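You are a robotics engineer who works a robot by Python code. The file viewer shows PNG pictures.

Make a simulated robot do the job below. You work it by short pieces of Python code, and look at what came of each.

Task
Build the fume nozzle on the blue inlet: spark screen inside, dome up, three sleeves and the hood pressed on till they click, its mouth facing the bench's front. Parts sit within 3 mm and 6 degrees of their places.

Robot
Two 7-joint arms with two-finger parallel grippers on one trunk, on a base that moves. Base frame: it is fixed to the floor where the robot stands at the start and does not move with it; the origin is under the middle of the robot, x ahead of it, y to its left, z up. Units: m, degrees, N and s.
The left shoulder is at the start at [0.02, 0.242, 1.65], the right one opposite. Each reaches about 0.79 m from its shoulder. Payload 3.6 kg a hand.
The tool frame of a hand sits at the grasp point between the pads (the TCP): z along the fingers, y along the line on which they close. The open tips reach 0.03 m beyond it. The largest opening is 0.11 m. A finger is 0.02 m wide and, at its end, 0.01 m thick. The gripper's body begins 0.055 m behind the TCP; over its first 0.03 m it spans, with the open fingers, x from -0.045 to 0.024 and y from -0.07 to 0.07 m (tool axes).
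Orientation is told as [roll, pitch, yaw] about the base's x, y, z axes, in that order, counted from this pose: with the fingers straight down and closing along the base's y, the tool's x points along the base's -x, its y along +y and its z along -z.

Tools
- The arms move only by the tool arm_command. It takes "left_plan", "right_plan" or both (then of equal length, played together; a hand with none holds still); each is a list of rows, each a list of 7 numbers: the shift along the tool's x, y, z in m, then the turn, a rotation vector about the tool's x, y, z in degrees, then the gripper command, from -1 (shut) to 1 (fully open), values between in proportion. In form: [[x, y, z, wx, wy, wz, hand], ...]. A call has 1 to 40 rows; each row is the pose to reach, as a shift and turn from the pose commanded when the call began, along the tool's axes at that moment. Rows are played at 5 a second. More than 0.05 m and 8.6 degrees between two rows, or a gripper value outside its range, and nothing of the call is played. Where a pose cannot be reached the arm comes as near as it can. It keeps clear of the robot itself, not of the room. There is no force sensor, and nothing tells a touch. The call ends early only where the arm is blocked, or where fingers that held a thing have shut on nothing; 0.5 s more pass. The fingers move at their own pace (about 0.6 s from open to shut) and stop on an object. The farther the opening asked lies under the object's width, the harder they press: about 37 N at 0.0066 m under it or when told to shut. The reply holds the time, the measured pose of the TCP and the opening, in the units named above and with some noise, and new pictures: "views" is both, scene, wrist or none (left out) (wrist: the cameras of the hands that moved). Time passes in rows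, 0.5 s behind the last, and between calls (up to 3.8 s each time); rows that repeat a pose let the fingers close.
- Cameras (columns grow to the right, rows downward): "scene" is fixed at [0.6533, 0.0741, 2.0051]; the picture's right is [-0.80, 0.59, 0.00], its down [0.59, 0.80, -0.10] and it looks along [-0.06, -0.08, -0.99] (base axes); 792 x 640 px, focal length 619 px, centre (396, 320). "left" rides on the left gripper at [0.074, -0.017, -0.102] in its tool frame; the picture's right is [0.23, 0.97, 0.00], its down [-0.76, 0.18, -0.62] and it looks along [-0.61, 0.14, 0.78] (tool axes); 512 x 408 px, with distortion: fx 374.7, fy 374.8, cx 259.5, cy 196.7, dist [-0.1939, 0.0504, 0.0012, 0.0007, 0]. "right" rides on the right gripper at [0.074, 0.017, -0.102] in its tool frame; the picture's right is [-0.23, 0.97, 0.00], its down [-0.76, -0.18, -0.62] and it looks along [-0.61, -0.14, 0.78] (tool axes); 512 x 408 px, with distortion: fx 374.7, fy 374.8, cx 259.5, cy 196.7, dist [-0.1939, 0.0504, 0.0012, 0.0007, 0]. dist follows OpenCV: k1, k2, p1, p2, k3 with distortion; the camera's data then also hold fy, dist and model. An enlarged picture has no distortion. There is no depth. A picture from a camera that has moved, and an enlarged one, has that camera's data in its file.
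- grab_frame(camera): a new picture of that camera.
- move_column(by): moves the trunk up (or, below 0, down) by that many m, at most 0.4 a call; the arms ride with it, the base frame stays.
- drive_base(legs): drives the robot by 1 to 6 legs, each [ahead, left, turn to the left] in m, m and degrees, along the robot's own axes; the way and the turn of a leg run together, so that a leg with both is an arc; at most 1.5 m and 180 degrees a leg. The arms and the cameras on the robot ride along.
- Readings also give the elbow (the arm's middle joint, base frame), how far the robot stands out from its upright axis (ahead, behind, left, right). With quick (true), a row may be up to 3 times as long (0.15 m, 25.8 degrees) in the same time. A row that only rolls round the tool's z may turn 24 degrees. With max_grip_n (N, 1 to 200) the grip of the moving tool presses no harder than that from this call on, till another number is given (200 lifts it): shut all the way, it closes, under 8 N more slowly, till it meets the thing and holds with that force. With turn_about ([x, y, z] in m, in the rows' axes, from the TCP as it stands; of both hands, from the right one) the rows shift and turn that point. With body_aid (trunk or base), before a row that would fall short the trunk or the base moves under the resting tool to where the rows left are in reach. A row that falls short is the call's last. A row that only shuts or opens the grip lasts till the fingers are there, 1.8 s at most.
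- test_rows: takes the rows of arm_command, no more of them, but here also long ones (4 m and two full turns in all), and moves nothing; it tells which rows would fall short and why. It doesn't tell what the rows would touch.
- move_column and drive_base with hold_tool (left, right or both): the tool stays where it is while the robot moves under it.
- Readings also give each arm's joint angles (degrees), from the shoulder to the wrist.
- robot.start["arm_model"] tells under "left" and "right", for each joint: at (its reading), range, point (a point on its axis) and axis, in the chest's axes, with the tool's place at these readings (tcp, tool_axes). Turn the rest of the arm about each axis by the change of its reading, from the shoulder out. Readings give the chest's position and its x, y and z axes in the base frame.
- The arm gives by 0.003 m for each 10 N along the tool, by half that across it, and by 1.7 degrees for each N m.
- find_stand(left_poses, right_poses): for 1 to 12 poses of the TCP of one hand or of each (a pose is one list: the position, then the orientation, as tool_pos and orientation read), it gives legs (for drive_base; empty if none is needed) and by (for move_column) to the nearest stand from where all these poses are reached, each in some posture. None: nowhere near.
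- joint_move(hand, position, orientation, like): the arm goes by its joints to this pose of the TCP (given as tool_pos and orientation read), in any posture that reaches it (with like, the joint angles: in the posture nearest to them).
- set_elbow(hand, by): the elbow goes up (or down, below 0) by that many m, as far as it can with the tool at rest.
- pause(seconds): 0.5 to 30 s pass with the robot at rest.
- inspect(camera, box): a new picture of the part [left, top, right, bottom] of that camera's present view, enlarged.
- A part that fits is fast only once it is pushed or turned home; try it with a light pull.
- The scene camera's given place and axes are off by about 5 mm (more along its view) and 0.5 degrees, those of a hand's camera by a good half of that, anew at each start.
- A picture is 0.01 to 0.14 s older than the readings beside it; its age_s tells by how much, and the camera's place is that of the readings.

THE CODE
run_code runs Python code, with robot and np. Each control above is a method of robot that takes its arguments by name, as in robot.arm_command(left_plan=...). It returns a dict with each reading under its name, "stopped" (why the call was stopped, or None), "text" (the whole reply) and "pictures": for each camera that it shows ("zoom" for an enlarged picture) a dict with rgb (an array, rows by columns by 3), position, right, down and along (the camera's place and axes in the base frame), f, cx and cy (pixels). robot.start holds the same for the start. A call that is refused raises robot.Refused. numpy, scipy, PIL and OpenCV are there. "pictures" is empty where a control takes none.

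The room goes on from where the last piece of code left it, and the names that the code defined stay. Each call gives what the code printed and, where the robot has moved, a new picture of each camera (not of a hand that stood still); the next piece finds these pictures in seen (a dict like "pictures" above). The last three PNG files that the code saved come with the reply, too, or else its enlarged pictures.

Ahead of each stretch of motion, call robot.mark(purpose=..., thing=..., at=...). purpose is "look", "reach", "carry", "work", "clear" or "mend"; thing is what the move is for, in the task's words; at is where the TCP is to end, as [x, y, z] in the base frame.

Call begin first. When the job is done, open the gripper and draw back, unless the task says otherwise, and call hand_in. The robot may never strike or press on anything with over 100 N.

Request:
begin()

```text
The code runs in /workdir/runs/start0.
t: 0.0
left_tool_pos: [0.3984, 0.1014, 1.2061]
left_orientation: [0.0, 0.0, 0.0]
left_finger_gap: 0.1102
left_joint angles: [15.7, -5.3, -20.0, 86.6, 47.3, -129.6, 67.5]
left_elbow: [0.1274, 0.2044, 1.3566]
right_tool_pos: [0.3558, -0.207, 1.1898]
right_orientation: [0.0, 0.1, 0.0]
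right_finger_gap: 0.1101
right_joint angles: [5.6, 8.4, -14.5, 99.5, 56.1, -128.9, 62.2]
right_elbow: [0.0777, -0.2758, 1.3454]
trunk travel left (down, up): [-0.763, 0.0]
robot x, y, heading: [0.0012, -0.0011, 0.2]
stands out: [0.455, 0.288, 0.3, 0.34]
chest position: [-0.0002, 0.0002, 1.6499]
chest axes: [[1.0, 0.0, 0.0007], [0.0, 1.0, 0.0001], [-0.0007, -0.0001, 1.0]]
at 0 s; pictures: scene, right, left
```

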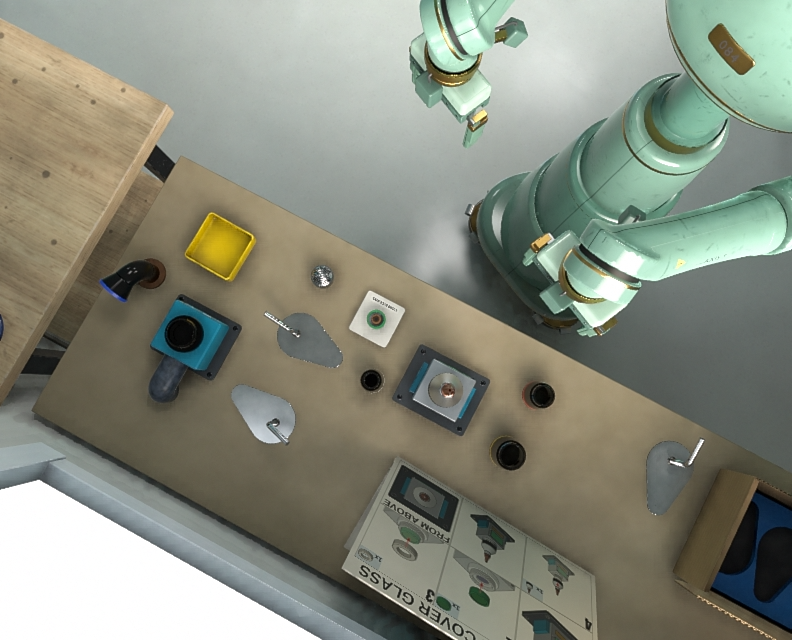

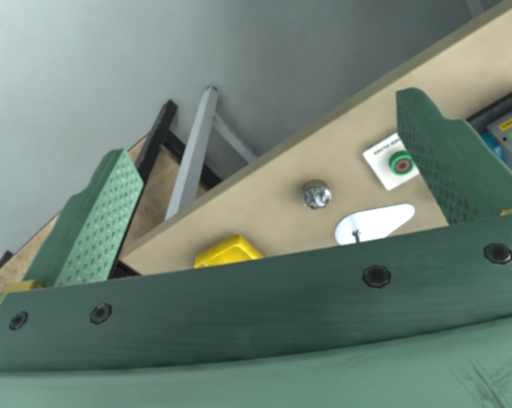

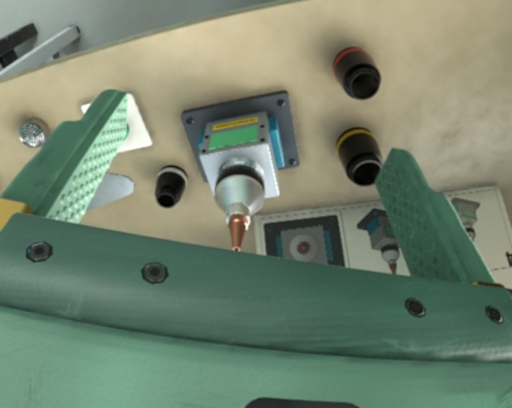

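```python
from PIL import Image
print(robot.start.keys())
print(robot.start['arm_model'])
for k,v in robot.start['pictures'].items():
    print(k,{a:b for a,b in v.items() if a!='rgb'})
r=robot.inspect(camera='scene',box=[80,230,280,420])
print({a:b for a,b in r['pictures']['zoom'].items() if a!='rgb'}, r['pictures']['zoom']['rgb'].shape)
r=robot.inspect(camera='scene',box=[290,240,430,410])
r=robot.inspect(camera='scene',box=[460,360,580,490])
```

```text
dict_keys(['stopped', 'text', 't', 'left_tool_pos', 'left_orientation', 'left_finger_gap', 'left_joint angles', 'left_elbow', 'right_tool_pos', 'right_orientation', 'right_finger_gap', 'right_joint angles', 'right_elbow', 'trunk travel left (down, up)', 'robot x, y, heading', 'stands out', 'chest position', 'chest axes', 'pictures', 'arm_model'])
{'left': {'at': [15.69, -5.26, -20.01, 86.59, 47.33, -129.61, 67.54], 'range': [[-66.0, 170.0], [-23.0, 147.0], [-147.0, 147.0], [2.0, 144.0], [-164.0, 164.0], [-164.0, 164.0], [-172.0, 172.0]], 'point': [[0.0195, 0.1738, 0.0002], [0.0195, 0.2418, 0.0002], [0.0448, 0.2332, -0.0895], [0.1298, 0.2032, -0.2905], [0.22, 0.1693, -0.298], [0.3983, 0.1017, -0.2535], [0.3982, 0.1017, -0.3085]], 'axis': [[0.0, -1.0, 0.0001], [0.9627, 0.0, 0.2707], [-0.2696, 0.0917, 0.9586], [-0.3527, -0.9357, -0.0097], [-0.9105, 0.3455, -0.2271], [-0.7998, -0.3309, 0.5008], [0.0008, -0.0001, 1.0]], 'slides': [False, False, False, False, False, False, False], 'tcp': [0.3981, 0.1017, -0.4435], 'tool_axes': [[-1.0, 0.0, 0.0008], [0.0, 1.0, 0.0001], [-0.0008, 0.0001, -1.0]]}, 'right': {'at': [5.62, 8.42, -14.46, 99.47, 56.07, -128.87, 62.21], 'range': [[-66.0, 170.0], [-23.0, 147.0], [-147.0, 147.0], [2.0, 144.0], [-164.0, 164.0], [-164.0, 164.0], [-172.0, 172.0]], 'point': [[0.0195, -0.1736, 0.0003], [0.0195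, -0.2416, 0.0003], [0.0286, -0.2553, -0.0919], [0.078, -0.2801, -0.3052], [0.1719, -0.2585, -0.3129], [0.3556, -0.2061, -0.2699], [0.3556, -0.2061, -0.3249]], 'axis': [[0.0, -1.0, 0.0001], [-0.9952, 0.0, -0.0982], [0.0971, -0.1465, -0.9844], [0.2345, -0.9579, 0.1657], [0.9381, 0.2677, 0.2199], [0.7657, -0.4038, -0.5006], [-0.0006, 0.0, -1.0]], 'slides': [False, False, False, False, False, False, False], 'tcp': [0.3555, -0.2061, -0.4599], 'tool_axes': [[-1.0, 0.0, 0.0006], [0.0, 1.0, 0.0], [-0.0006, 0.0, -1.0]]}}
scene {'position': array([0.6533, 0.0741, 2.0051]), 'right': array([-0.8039,  0.5948,  0.    ]), 'down': array([ 0.5916,  0.7995, -0.1041]), 'along': array([-0.0619, -0.0837, -0.9946]), 'f': 619.1, 'cx': 396.0, 'cy': 320.0, 'age_s': 0.102}
right {'position': array([ 0.282 , -0.1881,  1.2913]), 'right': array([2.266e-01, 9.739e-01, 4.000e-04]), 'down': array([ 0.7617, -0.1774,  0.6232]), 'along': array([ 0.6071, -0.141 , -0.7821]), 'f': 374.7, 'cx': 259.5, 'cy': 196.7, 'fy': 374.8, 'dist': array([-0.1939,  0.0504,  0.0012,  0.0007,  0.    ]), 'model': 'radial', 'age_s': 0.04}
left {'position': array([0.3261, 0.0854, 1.309 ]), 'right': array([-2.263e-01,  9.740e-01, -8.000e-04]), 'down': array([0.7623, 0.1777, 0.6223]), 'along': array([ 0.6063,  0.1402, -0.7829]), 'f': 374.7, 'cx': 259.5, 'cy': 196.7, 'fy': 374.8, 'dist': array([-0.1939,  0.0504,  0.0012,  0.0007,  0.    ]), 'model': 'radial', 'age_s': 0.034}
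{'position': array([0.6533, 0.0741, 2.0051]), 'right': array([-0.8039,  0.5948,  0.    ]), 'down': array([ 0.5916,  0.7995, -0.1041]), 'along': array([-0.0619, -0.0837, -0.9946]), 'f': 2085.5, 'cx': 1123.6, 'cy': 303.2, 'age_s': 0.102} (640, 792, 3)
at 0 s; pictures: 002_zoom.png, 003_zoom.png, 004_zoom.png
```

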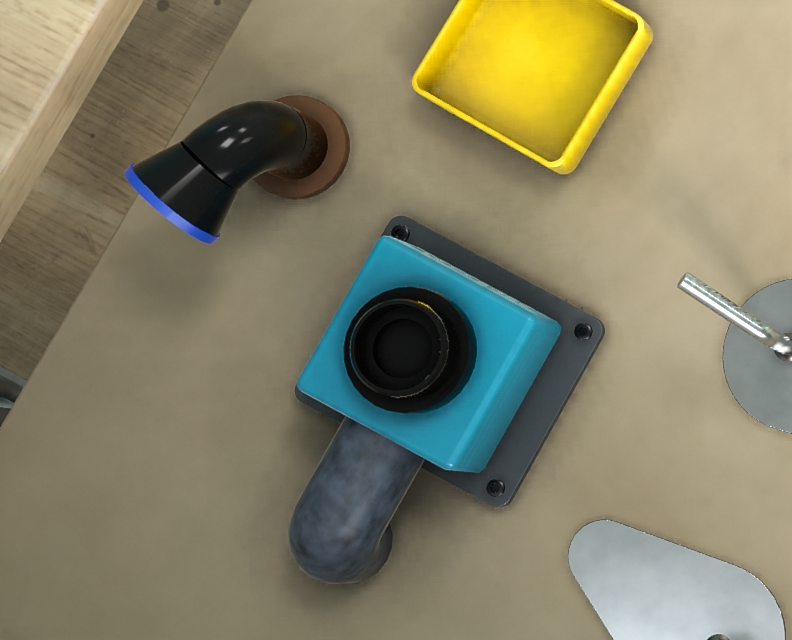

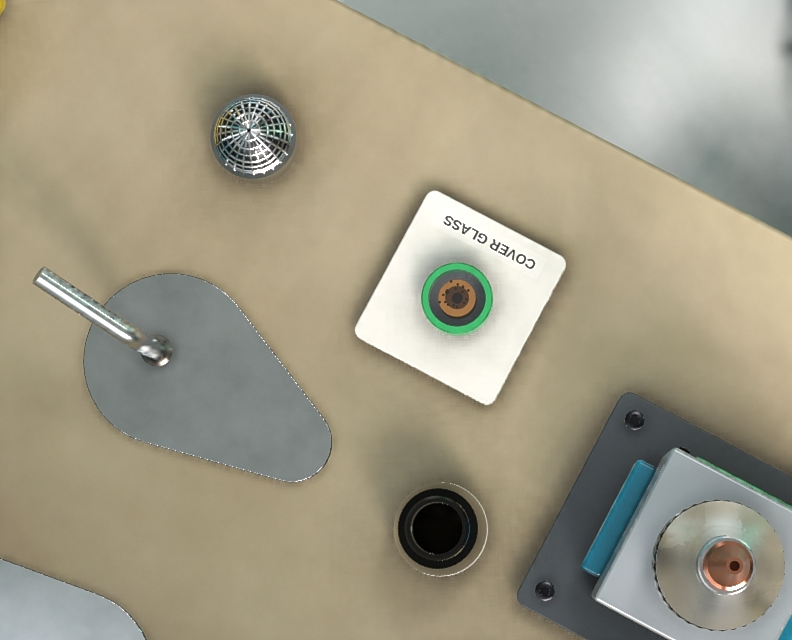

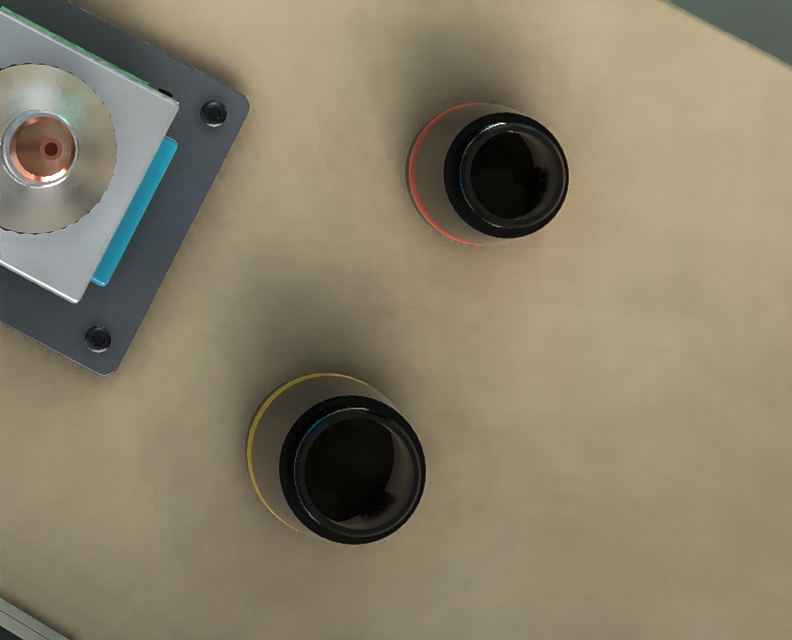

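```python
r=robot.inspect(camera='scene',box=[330,440,620,640])
r=robot.inspect(camera='left',box=[300,30,420,200])
r=robot.inspect(camera='left',box=[0,90,220,230])
```

```text
at 0 s; pictures: 005_zoom.png, 006_zoom.png, 007_zoom.png
```

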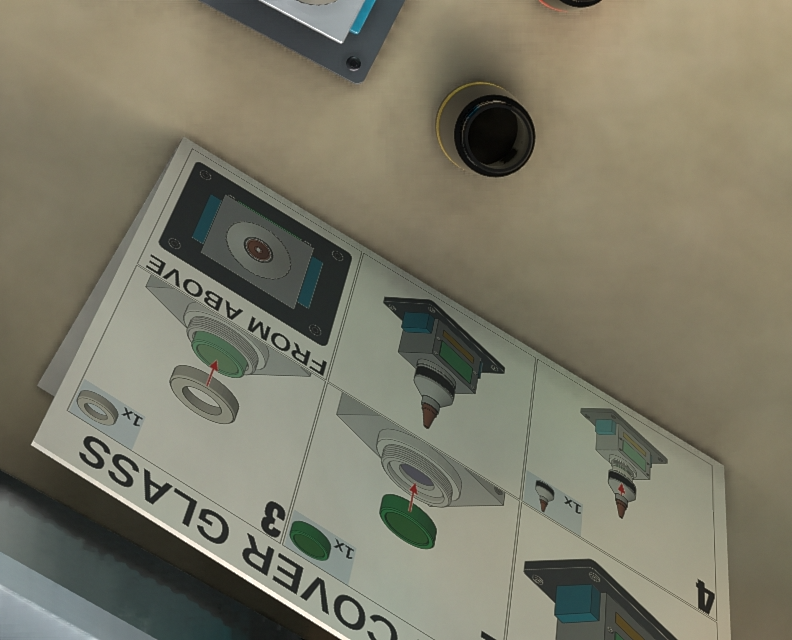

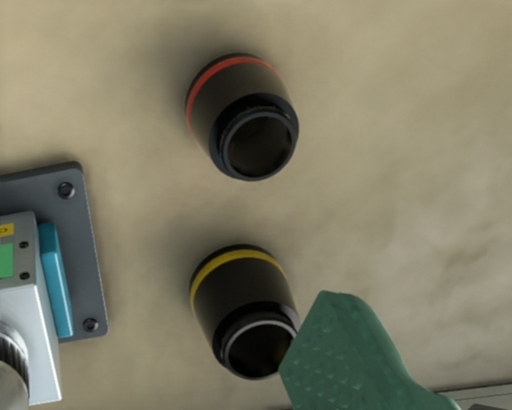

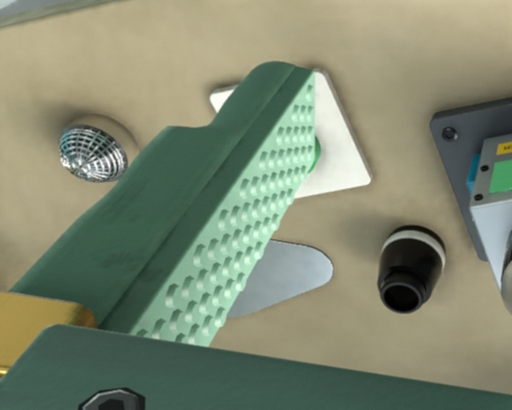

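```python
import cv2
from scipy.spatial.transform import Rotation as Rot
from scipy.optimize import least_squares
np.set_printoptions(precision=4,suppress=True)
def ray(c,u,v):
    if 'dist' in c and c['dist'] is not None and np.any(c['dist']):
        K=np.array([[c['f'],0,c['cx']],[0,c.get('fy',c['f']),c['cy']],[0,0,1.]])
        x,y=cv2.undistortPointsIter(np.array([[[u,v]]],float),K,np.array(c['dist']),None,None,(3,100,1e-9))[0,0]
    else:
        x=(u-c['cx'])/c['f'];y=(v-c['cy'])/c.get('fy',c['f'])
    d=np.array(c['along'])+x*np.array(c['right'])+y*np.array(c['down'])
    return np.array(c['position']),d/np.linalg.norm(d)
def proj(c,P):
    P=np.atleast_2d(P)-np.array(c['position'])
    z=P@np.array(c['along']);x=P@np.array(c['right'])/z;y=P@np.array(c['down'])/z
    if 'dist' in c and c['dist'] is not None and np.any(c['dist']):
        k1,k2,p1,p2,k3=c['dist'];r2=x*x+y*y;s=1+k1*r2+k2*r2*r2+k3*r2**3
        x,y=x*s+2*p1*x*y+p2*(r2+2*x*x),y*s+p1*(r2+2*y*y)+2*p2*x*y
    return np.stack([c['cx']+c['f']*x,c['cy']+c.get('fy',c['f'])*y],-1)
def onz(c,u,v,z):
    o,d=ray(c,u,v);return o+d*(z-o[2])/d[2]
def tri(*obs):
    A=np.zeros((3,3));b=np.zeros(3);rs=[ray(*o) for o in obs]
    for o,d in rs:
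        M=np.eye(3)-np.outer(d,d);A+=M;b+=M@o
    p=np.linalg.solve(A,b)
    return p,[round(float(np.linalg.norm(np.cross(p-o,d))),4) for o,d in rs]
def zoom(cam,box):
    return robot.inspect(camera=cam,box=[int(round(b)) for b in box])['pictures']['zoom']
S0=robot.start['pictures']
Z={}
Z['s_laser']=zoom('scene',[375,335,507,441])
Z['l_laser']=zoom('left',[165,80,315,200])
Z['r_scr']=zoom('right',[290,120,440,240])
```

```text
at 0 s; pictures: 008_zoom.png, 009_zoom.png, 010_zoom.png
```

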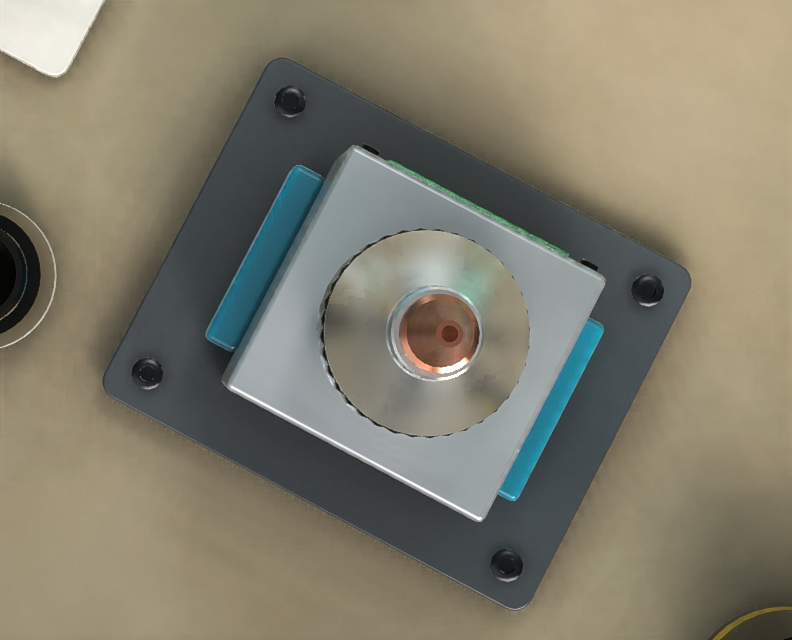

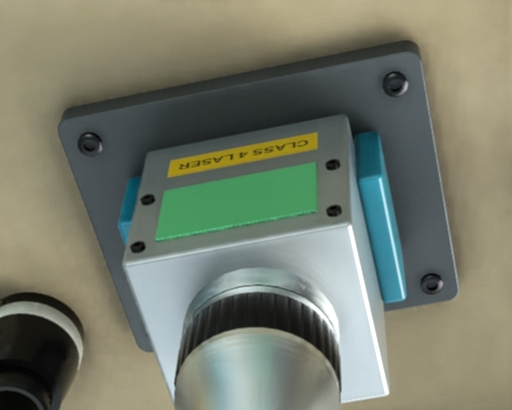

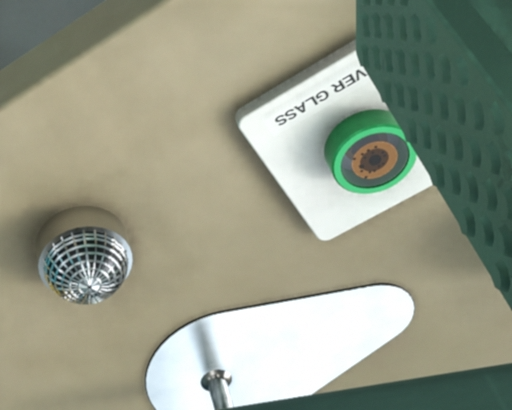

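```python
for a,b in [((290,101),(90,144)),((648,290),(395,84)),((507,565),(432,284))]:
    print(tri((Z['s_laser'],*a),(Z['l_laser'],*b)))
Z['s_scr']=zoom('scene',[292,251,352,300])
Z['r_scr2']=zoom('right',[288,170,348,218])
Z['l_scr']=zoom('left',[4,108,64,156])
```

```text
(array([0.5749, 0.0498, 0.8495]), [0.0049, 0.0049])
(array([0.5218, 0.1637, 0.8468]), [0.004, 0.004])
(array([0.6081, 0.2043, 0.8486]), [0.0044, 0.0044])
at 0 s; pictures: 011_zoom.png, 012_zoom.png, 013_zoom.png
```

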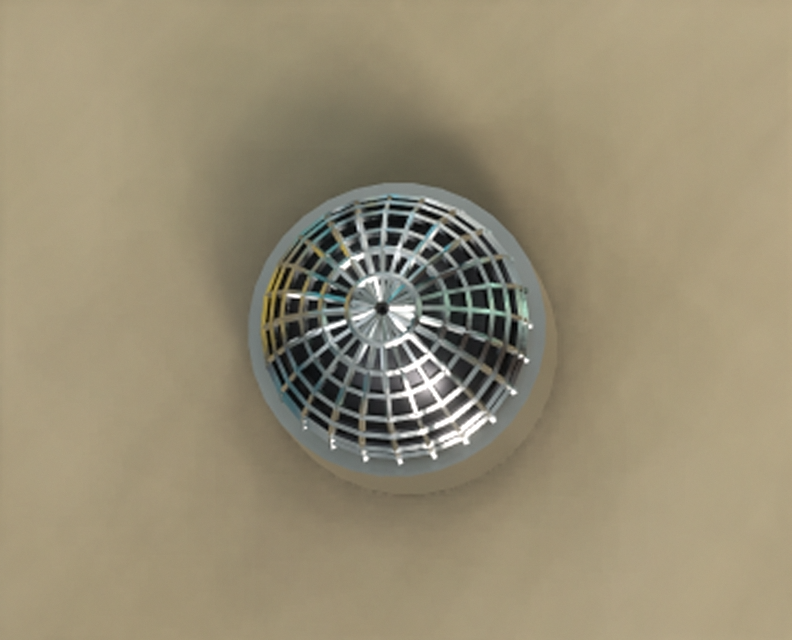

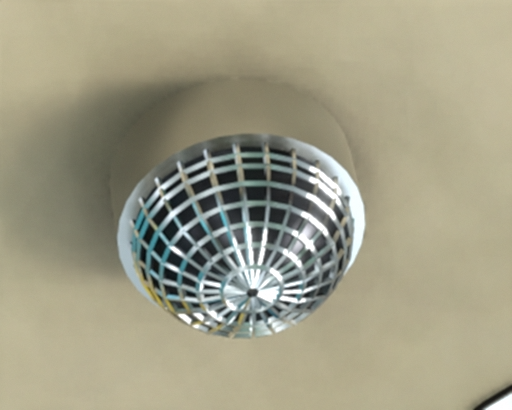

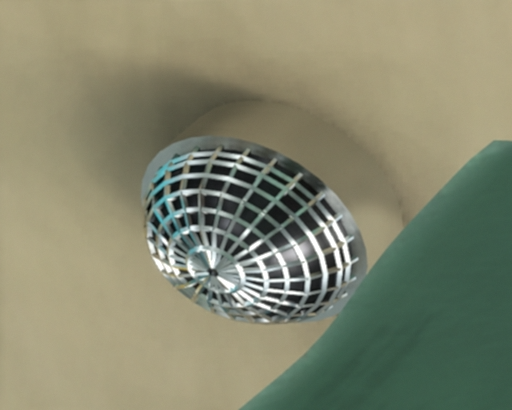

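```python
print(tri((Z['s_scr'],382,309),(Z['r_scr2'],252,292),(Z['l_scr'],212,272)))
print(tri((Z['r_scr2'],252,292),(Z['l_scr'],212,272)))
print(tri((Z['s_scr'],382,309),(Z['l_scr'],212,272)))
print(tri((Z['s_scr'],382,309),(Z['r_scr2'],252,292)))
sc=S0['scene']
for n,p in dict(c1=(181,156),c2=(34,411),front2=(792,478),inlet=(195,337),hood=(151,273),red=(538,395),yel=(507,453),wh=(372,380),pin1=(296,333),pin2=(273,424),pin3=(674,461),card1=(398,458),card2=(595,574),tray=(222,247)).items():
    print(n,onz(sc,*p,0.84))
Z['s_inlet']=zoom('scene',[135,290,245,385])
Z['s_hood']=zoom('scene',[92,245,172,310])
Z['s_wh']=zoom('scene',[342,356,402,405])
```

```text
(array([ 0.6425, -0.1809,  0.8698]), [0.0085, 0.003, 0.0057])
(array([ 0.6381, -0.1839,  0.8749]), [0.0, 0.0])
(array([ 0.6411, -0.1778,  0.8739]), [0.0069, 0.0069])
(array([ 0.6456, -0.179 ,  0.8636]), [0.0052, 0.0052])
c1 [ 0.7263 -0.5308  0.84  ]
c2 [ 1.2245 -0.2881  0.84  ]
front2 [0.1683 0.6455 0.84  ]
inlet [ 0.9048 -0.2236  0.84  ]
hood [ 0.9028 -0.3743  0.84  ]
red [0.4513 0.2471 0.84  ]
yel [0.5629 0.2972 0.84  ]
wh [0.6841 0.0402 0.84  ]
pin1 [ 0.7472 -0.1164  0.84  ]
pin2 [ 0.8803 -0.0037  0.84  ]
pin3 [0.3236 0.4923 0.84  ]
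card1 [0.7304 0.1845 0.84  ]
card2 [0.5662 0.5633 0.84  ]
tray [ 0.7651 -0.3353  0.84  ]
at 0 s; pictures: 014_zoom.png, 015_zoom.png, 016_zoom.png
```

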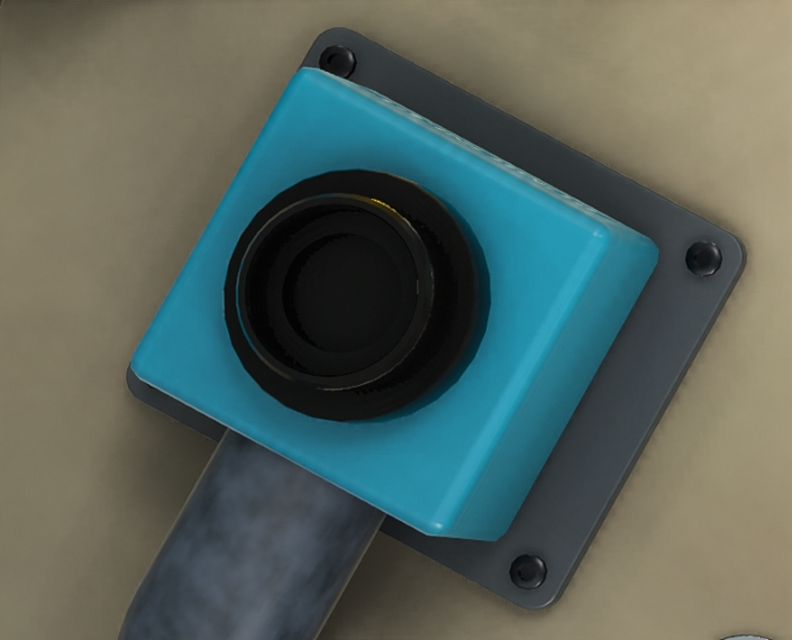

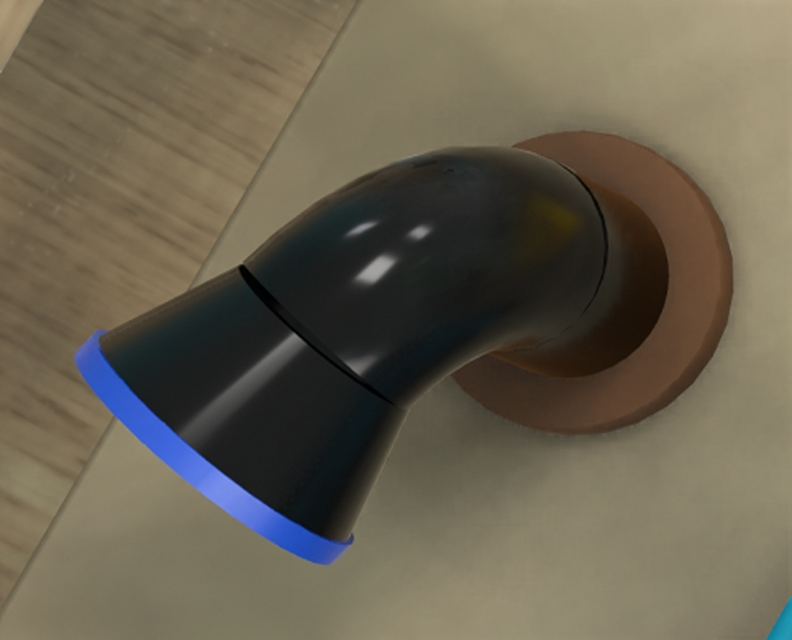

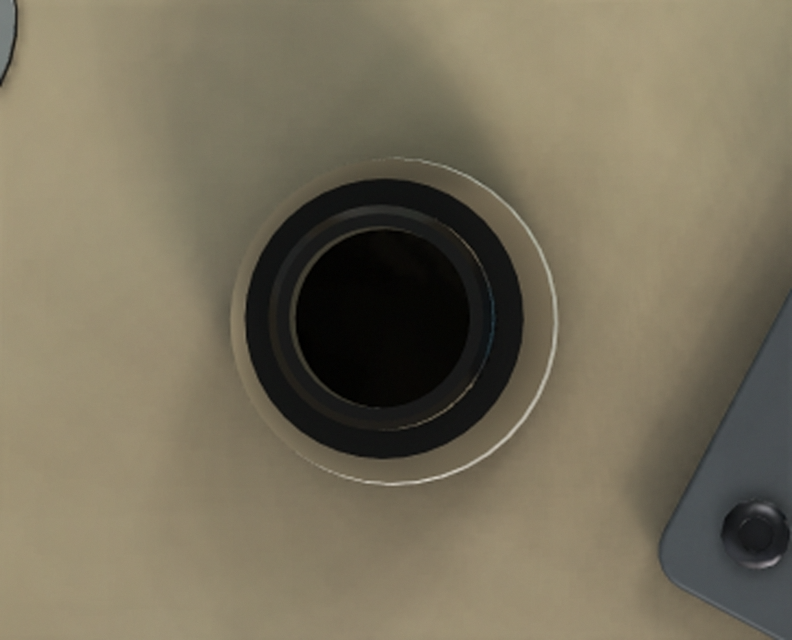

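```python
def fs(L,R):
    kw={}
    if L: kw['left_poses']=L
    if R: kw['right_poses']=R
    r=robot.find_stand(**kw);print(r['text']);return r
L=[[0.56,0.29,0.88,0,0,25],[0.45,0.24,0.88,0,0,25],[0.68,0.035,0.88,0,0,0],[0.90,-0.23,0.96,0,0,-20],[0.90,-0.23,1.16,0,0,-20]]
R=[[0.638,-0.184,0.87,0,0,25],[0.90,-0.38,0.89,0,0,25],[0.90,-0.23,0.95,0,0,25],[0.90,-0.23,1.22,0,0,25]]
fs(L,R);fs(L,None);fs(None,R)
fs(None,R+[[0.56,0.29,0.88,0,0,60],[0.45,0.24,0.88,0,0,60]])
fs(L+[[0.638,-0.184,0.87,0,0,-20],[0.90,-0.38,0.89,0,0,-20]],None)
```

```text
legs: [[0.45, -0.3, 0.0], [0.0, 0.0, 15.0]]
by: -0.3
legs: [[0.45, -0.225, 0.0]]
by: -0.4
legs: [[0.375, 0.0, 0.0], [0.0, 0.0, 15.0]]
by: -0.4
legs: [[0.225, -0.075, 0.0], [0.0, 0.0, 60.0]]
by: -0.4
legs: [[0.45, -0.3, 0.0], [0.0, 0.0, -30.0]]
by: -0.3
at 0 s; pictures: scene
```

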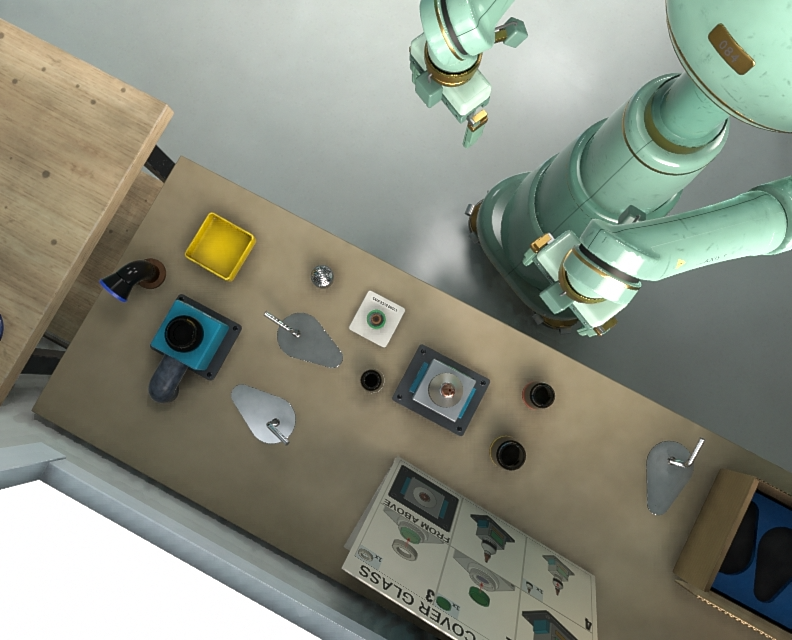

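```python
z=zoom('scene',[440,40,792,360])
Z['r_under']=zoom('right',[60,50,330,290])
Z['l_under']=zoom('left',[0,0,200,130])
AM=robot.start['arm_model']
def fk(hand,q,full=False):
    m=AM[hand];R=np.eye(3);t=np.zeros(3);pts=[]
    for i in range(7):
        a=np.array(m['axis'][i]);a/=np.linalg.norm(a);p=np.array(m['point'][i])
        pts.append(R@p+t)
        Ri=Rot.from_rotvec(a*np.radians(q[i]-m['at'][i])).as_matrix()
        t=R@(p-Ri@p)+t;R=R@Ri
    P=R@np.array(m['tcp'])+t;Q=R@np.array(m['tool_axes']).T
    return (P,Q,pts) if full else (P,Q)
R0=np.diag([-1.,1,-1])
def o2R(o): return Rot.from_euler('xyz',o,degrees=True).as_matrix()@R0
def R2o(R): return Rot.from_matrix(R@R0).as_euler('xyz',degrees=True)
for h in ('left','right'):
    p=np.array(AM[h]['point']);print(np.linalg.norm(p[3]-p[1]),np.linalg.norm(p[5]-p[3]),np.linalg.norm(p[5]-AM[h]['tcp']))
```

```text
0.3133090167869415 0.2894192460773816 0.19000010526312874
0.31342423326858443 0.2894544005538696 0.19000002631578766
at 0 s; pictures: 023_zoom.png, 024_zoom.png, 025_zoom.png
```

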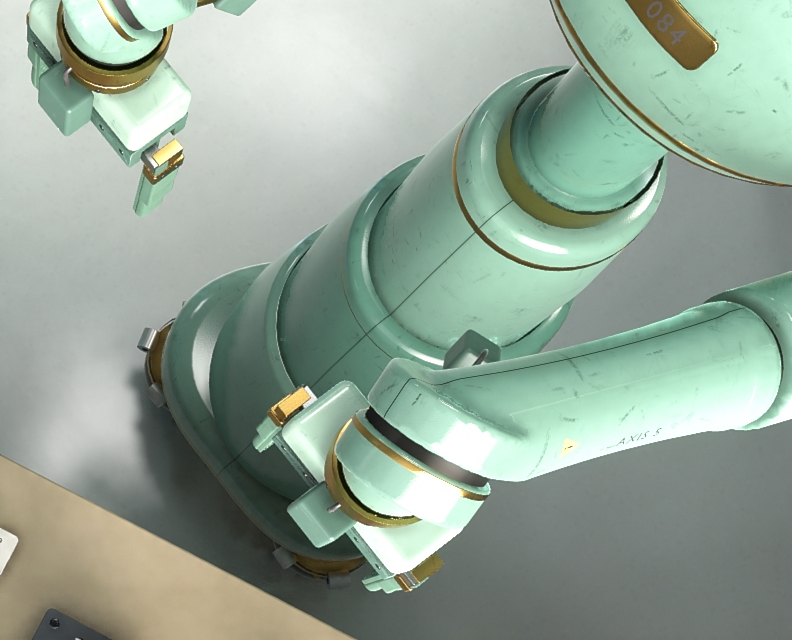

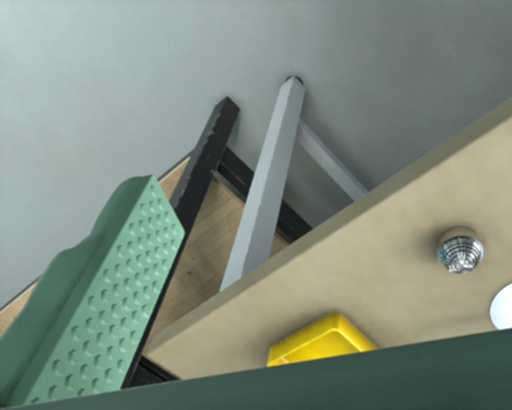

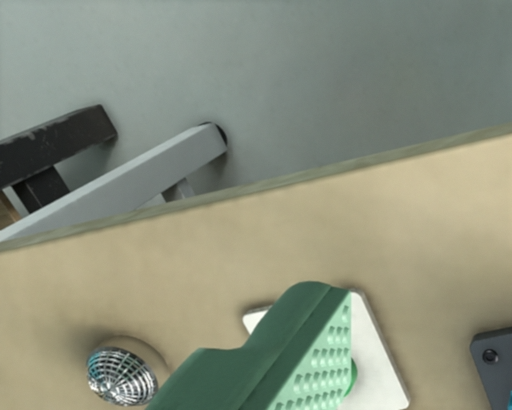

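```python
Z['s_pins']=zoom('scene',[215,300,365,450])
Z['s_pin3']=zoom('scene',[630,425,730,520])
Z['r_pin']=zoom('right',[325,200,405,264])
for n,p in dict(w1=(466,210),w2=(560,333),front=(497,275)).items(): print(n,onz(sc,*p,0.08))
print('leg',tri((Z['r_under'],293,83),(Z['l_under'],212,138)),onz(Z['r_under'],293,83,0),onz(Z['l_under'],212,138,0))
print('leg2',tri((Z['r_under'],227,97),(Z['l_under'],103,105)),onz(Z['r_under'],227,97,0))
print('laser tip',tri((Z['s_laser'],450,333),(S0['left'],236,248)))
for zz in (0.3,0.5,0.7,0.9,1.1,1.3,1.5): print(zz,proj(sc,[0,0,zz]),proj(z,[0,0,zz]), proj(z,[0.1,0,zz]))
```

```text
w1 [ 0.1446 -0.2385  0.08  ]
w2 [0.1465 0.2492 0.08  ]
front [ 0.1929 -0.0132  0.08  ]
leg (array([ 0.746 , -0.4718,  0.0409]), [0.0007, 0.0007]) [ 0.7604 -0.4809  0.    ] [ 0.7602 -0.49    0.    ]
leg2 (array([ 0.7409, -0.6265,  0.0366]), [0.0034, 0.0034]) [ 0.7579 -0.6405  0.    ]
laser tip (array([0.5921, 0.1265, 1.0532]), [0.0032, 0.0032])
0.3 [[566.9334 224.6998]] [[341.8943 369.3842]] [[285.7818 410.8955]]
0.5 [[588.9609 204.0685]] [[385.953  328.1182]] [[322.7578 374.8343]]
0.7 [[617.5056 177.3332]] [[443.0469 274.6433]] [[370.724  328.0548]]
0.9 [[655.9616 141.3148]] [[519.9651 202.6007]] [[435.4357 264.9441]]
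1.1 [[710.5756  90.1625]] [[629.2021 100.2879]] [[527.5163 175.1417]]
1.3 [[794.24    11.8014]] [[796.5443 -56.447 ]] [[668.985  37.173]]
1.5 [[ 938.5312 -123.3437]] [[1085.1501 -326.759 ]] [[ 914.1372 -201.9141]]
at 0 s; pictures: 026_zoom.png, 027_zoom.png, 028_zoom.png
```

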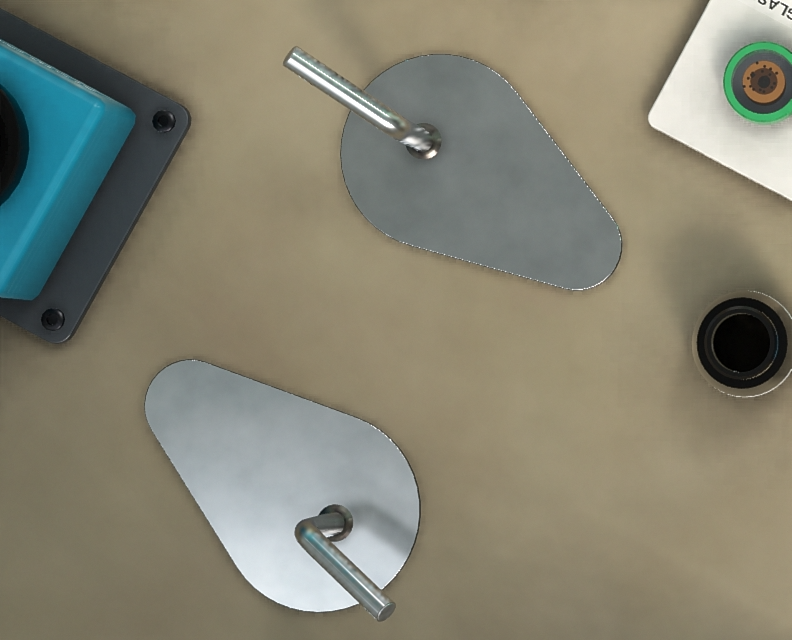

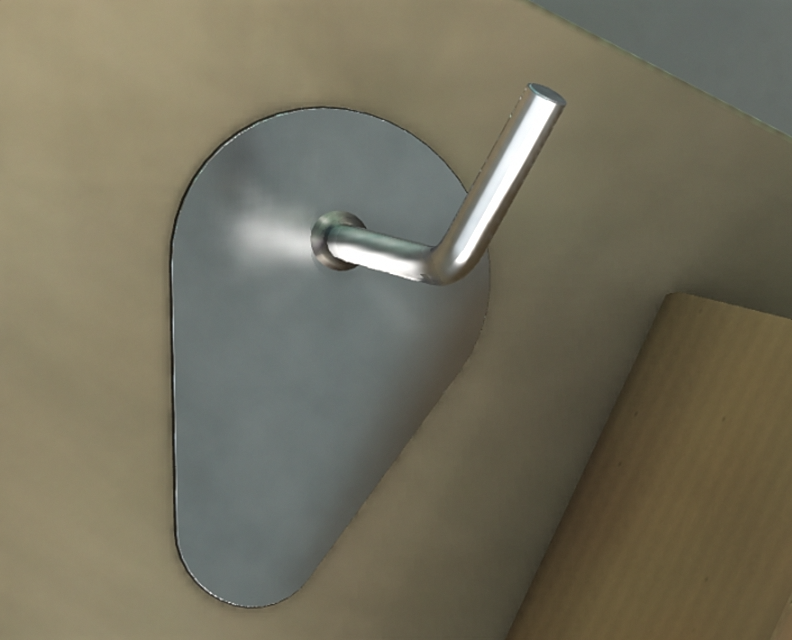

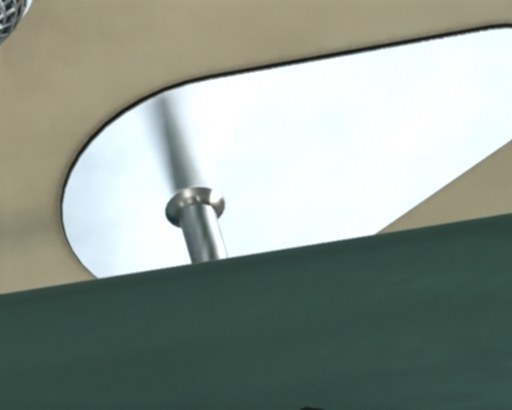

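```python
TH=25.4
ea=np.array([np.cos(np.radians(TH)),np.sin(np.radians(TH)),0]);eb=np.array([-ea[1],ea[0],0]);ez=np.array([0,0,1.])
def AB(a,b,z=0): return a*ea+b*eb+z*ez
def toAB(p): return np.array([p@ea,p@eb,p[2]])
tL=np.array([[0.556,0.29,0.885],[0.445,0.24,0.885],[0.677,0.035,0.885],[0.895,-0.228,0.97],[0.895,-0.228,1.16]])
tR=np.array([[0.638,-0.184,0.88],[0.895,-0.38,0.89],[0.895,-0.228,0.97],[0.895,-0.228,1.22]])
leg=np.array([0.755,-0.48,0])
res=[]
for a in np.arange(0.1,0.225,0.01):
  for b in np.arange(-0.65,-0.3,0.01):
    p=AB(a,b)
    if np.linalg.norm(p-leg)<0.36: continue
    for h in np.arange(0,50,2.):
      Rz=Rot.from_euler('z',h,degrees=True).as_matrix()
      for zc in (1.2,1.25,1.3):
        sl=p+Rz@[0.0195,0.242,zc];sr=p+Rz@[0.0195,-0.242,zc]
        d=np.r_[np.linalg.norm(tL+0.19*ez-sl,axis=1),np.linalg.norm(tR+0.19*ez-sr,axis=1)]
        res.append((d.max(),a,b,h,zc,d))
res.sort(key=lambda r:r[0])
for zc in (1.2,1.25,1.3):
  for am in (0.185,0.205,0.225):
    r=[x for x in res if x[4]==zc and x[1]<am][0];print(np.round(r[:5],3),r[5],AB(r[1],r[2]))
# bench edge from the hand cameras
for c,pp in [(Z['r_under'],[(142,351),(300,256),(505,128)]),(Z['l_under'],[(5,252),(250,195),(505,137)])]:
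    for p in pp: print(toAB(onz(c,*p,0.84)))
```

```text
[ 0.597  0.18  -0.55  24.     1.2  ] [0.5507 0.4661 0.4421 0.5797 0.5974 0.4832 0.4721 0.5568 0.5937] [ 0.3985 -0.4196  0.    ]
[ 0.582  0.2   -0.52  20.     1.2  ] [0.506  0.4229 0.4048 0.5626 0.5809 0.46   0.466  0.5438 0.5816] [ 0.4037 -0.3839  0.    ]
[ 0.569  0.22  -0.5   18.     1.2  ] [0.4736 0.3922 0.3774 0.55   0.5687 0.4383 0.4537 0.5267 0.5656] [ 0.4132 -0.3573  0.    ]
[ 0.584  0.18  -0.54  22.     1.25 ] [0.5526 0.4705 0.4502 0.5824 0.5841 0.4975 0.4939 0.567  0.5823] [ 0.3942 -0.4106  0.    ]
[ 0.57  0.2  -0.52 20.    1.25] [0.5207 0.4402 0.4229 0.5684 0.57   0.4766 0.4813 0.5498 0.5655] [ 0.4037 -0.3839  0.    ]
[ 0.556  0.22  -0.49  16.     1.25 ] [0.4784 0.4005 0.3894 0.5542 0.5559 0.4542 0.4771 0.5379 0.554 ] [ 0.4089 -0.3483  0.    ]
[ 0.585  0.18  -0.54  20.     1.3  ] [0.5652 0.4872 0.4647 0.5846 0.5698 0.5228 0.5209 0.5848 0.5784] [ 0.3942 -0.4106  0.    ]
[ 0.571  0.2   -0.52  18.     1.3  ] [0.5346 0.4588 0.4389 0.5708 0.5556 0.5026 0.5087 0.5678 0.5612] [ 0.4037 -0.3839  0.    ]
[ 0.557  0.22  -0.49  14.     1.3  ] [0.4944 0.4219 0.4074 0.557  0.5414 0.4811 0.5047 0.5562 0.5494] [ 0.4089 -0.3483  0.    ]
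[ 0.4056 -0.806   0.84  ]
[ 0.4153 -0.5715  0.84  ]
[ 0.4209 -0.3426  0.84  ]
[ 0.4141 -0.4726  0.84  ]
[ 0.4155 -0.3108  0.84  ]
[ 0.4174 -0.157   0.84  ]
at 0 s; pictures: none, as the robot has not moved
```

```python
th=np.radians(16);V=np.array([[np.sin(th),-(1-np.cos(th))],[1-np.cos(th),np.sin(th)]])/th
l=np.linalg.solve(V,[0.408,-0.355]);print(l)
robot.mark(purpose='reach',thing='spark screen',at=[0.638,-0.184,0.88])
r=robot.drive_base(legs=[[float(l[0]),float(l[1]),16.0]]);print(r['text']);ST=r
```

```text
[ 0.3558 -0.4097]
t: 4.5
left_tool_pos: [0.7656, -0.1288, 1.206]
left_orientation: [0.0, 0.0, 16.5]
left_finger_gap: 0.1102
left_joint angles: [15.7, -5.2, -20.0, 86.5, 47.3, -129.5, 67.5]
left_elbow: [0.4794, -0.1075, 1.3587]
right_tool_pos: [0.8114, -0.4357, 1.19]
right_orientation: [0.0, 0.1, 16.3]
right_finger_gap: 0.1101
right_joint angles: [5.6, 8.4, -14.5, 99.4, 56.1, -128.8, 62.2]
right_elbow: [0.5653, -0.5853, 1.3434]
trunk travel left (down, up): [-0.763, 0.0]
robot x, y, heading: [0.4094, -0.34, 16.4]
stands out: [0.455, 0.319, 0.3, 0.339]
chest position: [0.4093, -0.3382, 1.6503]
chest axes: [[0.9593, 0.2824, 0.0014], [-0.2824, 0.9593, -0.0003], [-0.0014, -0.0001, 1.0]]
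at 4 s; pictures: scene, right, left
```

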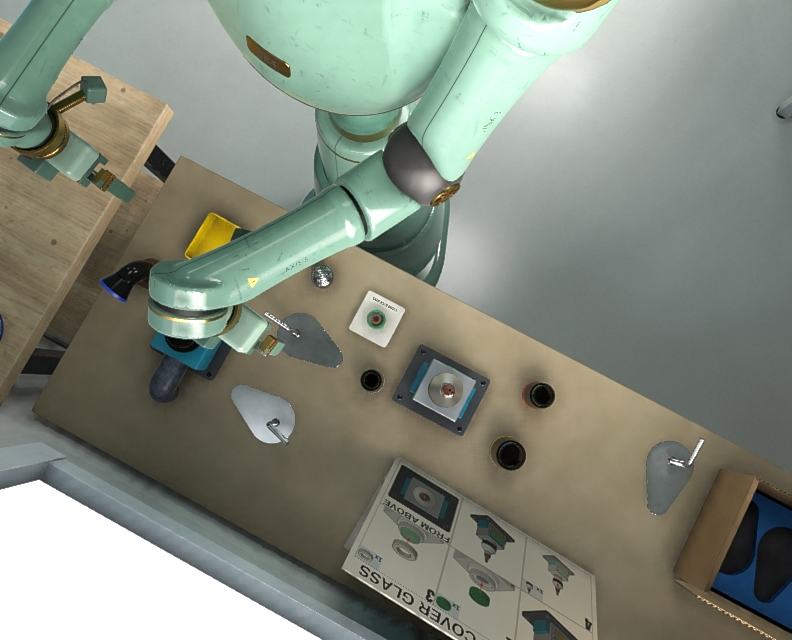

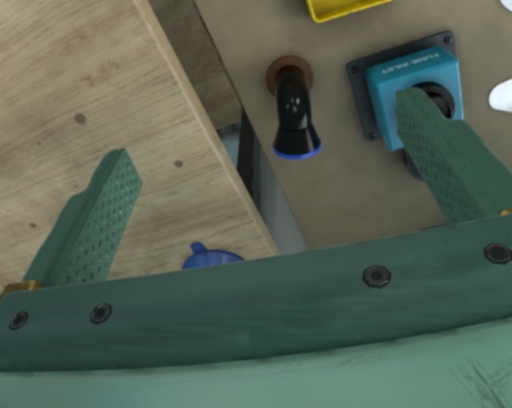

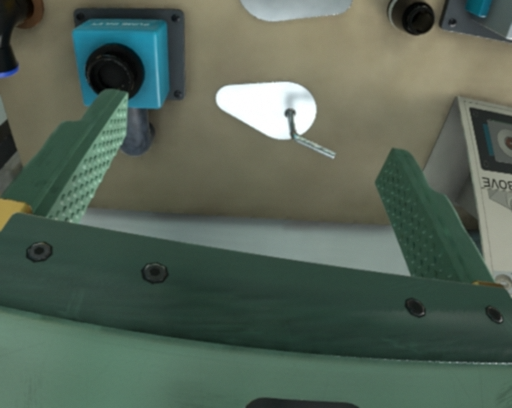

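```python
S1=dict(seen);ST1=ST
Z['l1_inlet']=zoom('left',[55,0,195,115])
Z['r1_inlet']=zoom('right',[330,25,480,150])
Z['r1_hood']=zoom('right',[225,48,365,165])
```

```text
at 4 s; pictures: 031_zoom.png, 032_zoom.png, 033_zoom.png
```

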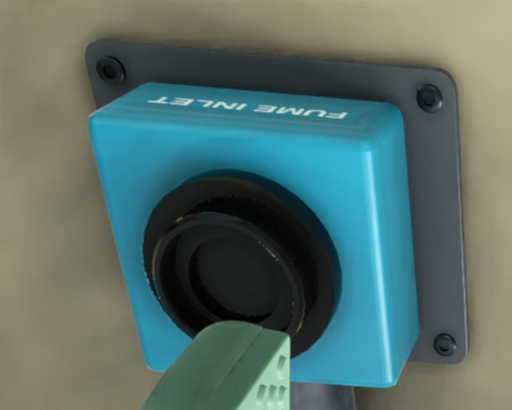

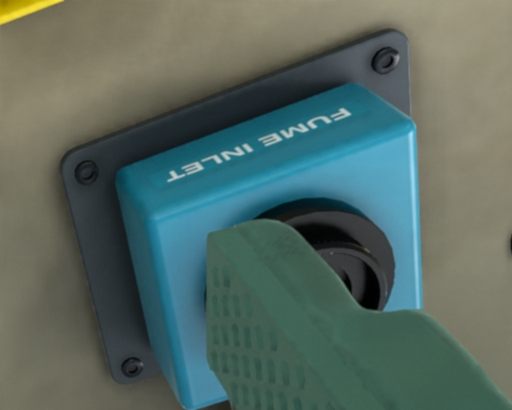

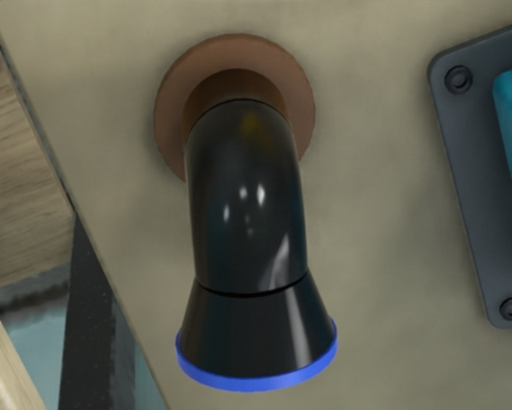

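```python
ps=[robot.grab_frame(camera='left') for i in range(6)]
print(ps[0]['text']);print(ps[0].keys())
for p in ps: print(p['pictures']['left']['position'],p['pictures']['left']['along'],p['pictures']['left']['right'])
print({a:b for a,b in Z['l1_inlet'].items() if a!='rgb'})
print(tri((Z['l1_inlet'],110,70),(Z['r1_inlet'],86,172)))
print(tri((Z['l1_inlet'],429,98),(Z['r1_inlet'],386,60)))
Z['l1_wh']=zoom('left',[380,0,480,80])
Z['l1_pin']=zoom('left',[250,90,350,170])
Z['l1_inlet2']=zoom('left',[72,36,157,104])
```

```text
taken
dict_keys(['stopped', 'text', 'taken', 'pictures'])
[ 0.6996 -0.166   1.3091] [ 0.5429  0.3061 -0.7821] [-0.4932  0.8699 -0.0019]
[ 0.6996 -0.166   1.3091] [ 0.5429  0.3061 -0.7821] [-0.4932  0.8699 -0.0019]
[ 0.6996 -0.166   1.3091] [ 0.5429  0.3061 -0.7821] [-0.4932  0.8699 -0.0019]
[ 0.6996 -0.166   1.3091] [ 0.5429  0.3061 -0.7821] [-0.4932  0.8699 -0.0019]
[ 0.6996 -0.166   1.3091] [ 0.5429  0.3061 -0.7821] [-0.4932  0.8699 -0.0019]
[ 0.6996 -0.166   1.3091] [ 0.5429  0.3061 -0.7821] [-0.4932  0.8699 -0.0019]
{'position': array([ 0.6996, -0.166 ,  1.3091]), 'right': array([-0.4932,  0.8699, -0.0019]), 'down': array([0.6797, 0.3868, 0.6233]), 'along': array([ 0.5429,  0.3061, -0.7821]), 'f': 1093.2, 'cx': 690.1, 'cy': 651.7, 'age_s': 0.035}
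(array([ 0.8823, -0.3154,  0.8491]), [0.0004, 0.0004])
(array([ 0.8317, -0.2069,  0.8495]), [0.0004, 0.0004])
at 4 s; pictures: 040_zoom.png, 041_zoom.png, 042_zoom.png
```

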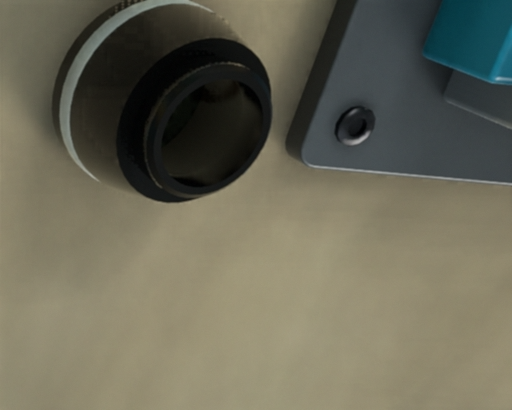

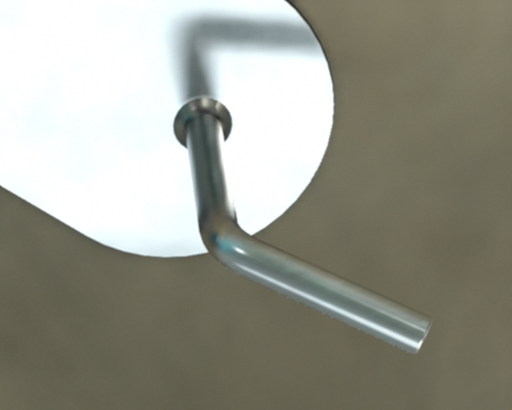

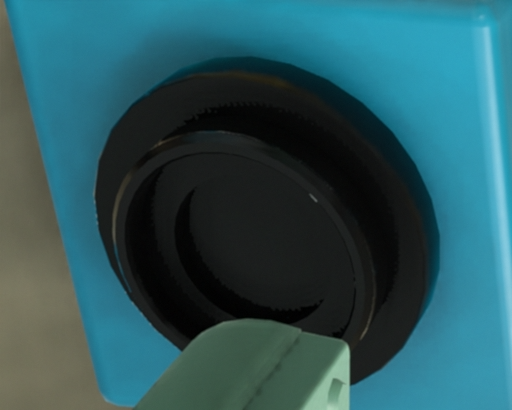

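```python
def tag(k,cam,frame): Z[k]['cam']=cam;Z[k]['frame']=frame
for k in Z:
    cam={'s':'scene','l':'left','r':'right'}[k[0]];tag(k,cam,'s' if cam=='scene' else k.split('_')[0])
CAL={c:np.zeros(6) for c in ('scene','left','right')};FR={}
def corr(c,cal=None,fr=None):
    cal=CAL if cal is None else cal;fr=FR if fr is None else fr
    A=np.array([c['right'],c['down'],c['along']]).T
    U,_,Vt=np.linalg.svd(A);A=U@Vt
    x=cal[c['cam']]+fr.get(c.get('frame'),0)
    A2=A@Rot.from_rotvec(x[3:]).as_matrix()
    d=dict(c);d['position']=np.array(c['position'])+A@x[:3];d['right'],d['down'],d['along']=A2.T
    return d
def C(k): return corr(Z[k])
OBS={'lb1':[('s_laser',290,101),('l_laser',90,144)],'lb2':[('s_laser',648,290),('l_laser',395,84)],'lb3':[('s_laser',507,565),('l_laser',432,284)],
'lb4':[('s_laser',147,373),('l1_wh',355,125)],
'apex':[('s_scr',382,309),('r_scr2',252,292),('l_scr',212,272)],
'ib1':[('s_inlet',338,61),('l1_inlet',110,70),('r1_inlet',86,172),('r1_hood',458,79)],
'ib2':[('s_inlet',703,258),('l1_inlet',429,98),('r1_inlet',386,60)],
'ib3':[('s_inlet',528,571),('l1_inlet',445,345)],
'pin2':[('s_pins',336,522),('l1_pin',203,124)],'pin2t':[('s_pins',386,612),('l1_pin',423,336)],
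'pin1':[('s_pins',423,141),('r_pin',195,207)],
}
PTS={}
def bundle(verbose=True):
    names=[n for n in OBS if len(OBS[n])>1];frames=sorted({Z[k]['frame'] for n in names for k,_,_ in OBS[n]}-{'s'})
    cams=['scene','left','right']
    x0=np.concatenate([CAL[c] for c in cams]+[FR.get(f,np.zeros(6)) for f in frames]+[PTS[n] if n in PTS else tri(*[(C(k),u,v) for k,u,v in OBS[n]])[0] for n in names])
    def un(x):
        cal={c:x[6*i:6*i+6] for i,c in enumerate(cams)};o=18
        fr={f:x[o+6*i:o+6*i+6] for i,f in enumerate(frames)};o+=6*len(frames)
        return cal,fr,{n:x[o+3*i:o+3*i+3] for i,n in enumerate(names)}
    keys={k for n in names for k,_,_ in OBS[n]}
    def f(x):
        cal,fr,P=un(x);cc={k:corr(Z[k],cal,fr) for k in keys};r=[]
        for n in names:
            for k,u,v in OBS[n]:
                s=cc[k]['f']/(619 if Z[k]['cam']=='scene' else 375)
                r+=list((proj(cc[k],P[n])[0]-[u,v])/(0.6+0.15*s))
        r+=list(cal['scene']/[.005,.005,.01,.009,.009,.009])
        for c in cams[1:]: r+=list(cal[c]/[.003,.003,.005,.005,.005,.005])
        for g in frames: r+=list(fr[g]/[.0004,.0004,.0004,.001,.001,.001])
        r+=list(extra(cal))
        return np.array(r)
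    s=least_squares(f,x0,x_scale=0.001)
    cal,fr,P=un(s.x);CAL.update(cal);FR.update(fr);PTS.update(P)
    sd=np.sqrt(np.diag(np.linalg.inv(s.jac.T@s.jac)));cs,_,Ps=un(sd)
    print('cost',round(s.cost,1))
    for c in cams: print(c,np.round(cal[c][:3]*1e3,1),np.round(np.degrees(cal[c][3:]),2),'sd',np.round(cs[c][:3]*1e3,1),np.round(np.degrees(cs[c][3:]),2))
    if verbose:
        for n in names: print(n,P[n],np.round(Ps[n]*1e3,1),[np.round(np.linalg.norm(proj(C(k),P[n])[0]-[u,v]),1).item() for k,u,v in OBS[n]])
def extra(cal): return []
bundle()
def gam(img,g=0.5): return (255*(img/255.)**g).astype(np.uint8)
def save(name,img,s=1):
    if s!=1: img=cv2.resize(img,None,fx=s,fy=s,interpolation=cv2.INTER_CUBIC)
    Image.fromarray(img).save(name)
save('a.png',gam(Z['l1_inlet2']['rgb']),2);save('b.png',gam(Z['s_inlet']['rgb']))
Z['r1_inlet2']=zoom('right',[390,62,475,130]);tag('r1_inlet2','right','r1');save('c.png',gam(Z['r1_inlet2']['rgb']),2)
```

```text
cost 3.4
scene [  1.5  -0.8 -13.2] [ 0.35 -0.33  0.58] sd [4.  4.4 4.1] [0.23 0.2  0.16]
left [-0.2  0.2  2.1] [-0.04  0.15  0.03] sd [2.3 2.4 3.4] [0.24 0.18 0.19]
right [-0.1  0.1  2.8] [-0.   -0.07  0.05] sd [2.6 2.5 3.6] [0.25 0.23 0.23]
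lb1 [0.5757 0.0463 0.8487] [2.6 2.4 3.6] [0.7, 0.5]
lb2 [0.5222 0.1606 0.8492] [2.6 2.3 3.9] [0.1, 0.1]
lb3 [0.6093 0.2013 0.8488] [2.5 2.2 3.9] [0.2, 0.1]
lb4 [0.6629 0.0868 0.8477] [2.5 2.4 3.8] [0.2, 0.1]
apex [ 0.6431 -0.185   0.8687] [2.6 2.6 3.4] [0.5, 0.2, 0.3]
ib1 [ 0.8852 -0.3146  0.843 ] [2.6 2.7 3.8] [0.8, 0.5, 0.1, 0.2]
ib2 [ 0.8344 -0.2053  0.8437] [2.5 2.6 3.9] [0.4, 0.2, 0.0]
ib3 [ 0.925  -0.1628  0.8437] [2.6 2.6 4. ] [0.4, 0.3]
pin2 [ 0.8783 -0.0156  0.8366] [2.4 2.5 3.8] [0.5, 0.4]
pin2t [0.866  0.0331 0.9248] [2.3 2.4 3.5] [0.5, 0.3]
pin1 [ 0.7476 -0.1288  0.8381] [2.6 2.6 3.8] [0.2, 0.1]
at 4 s; pictures: a.png, b.png, c.png
```

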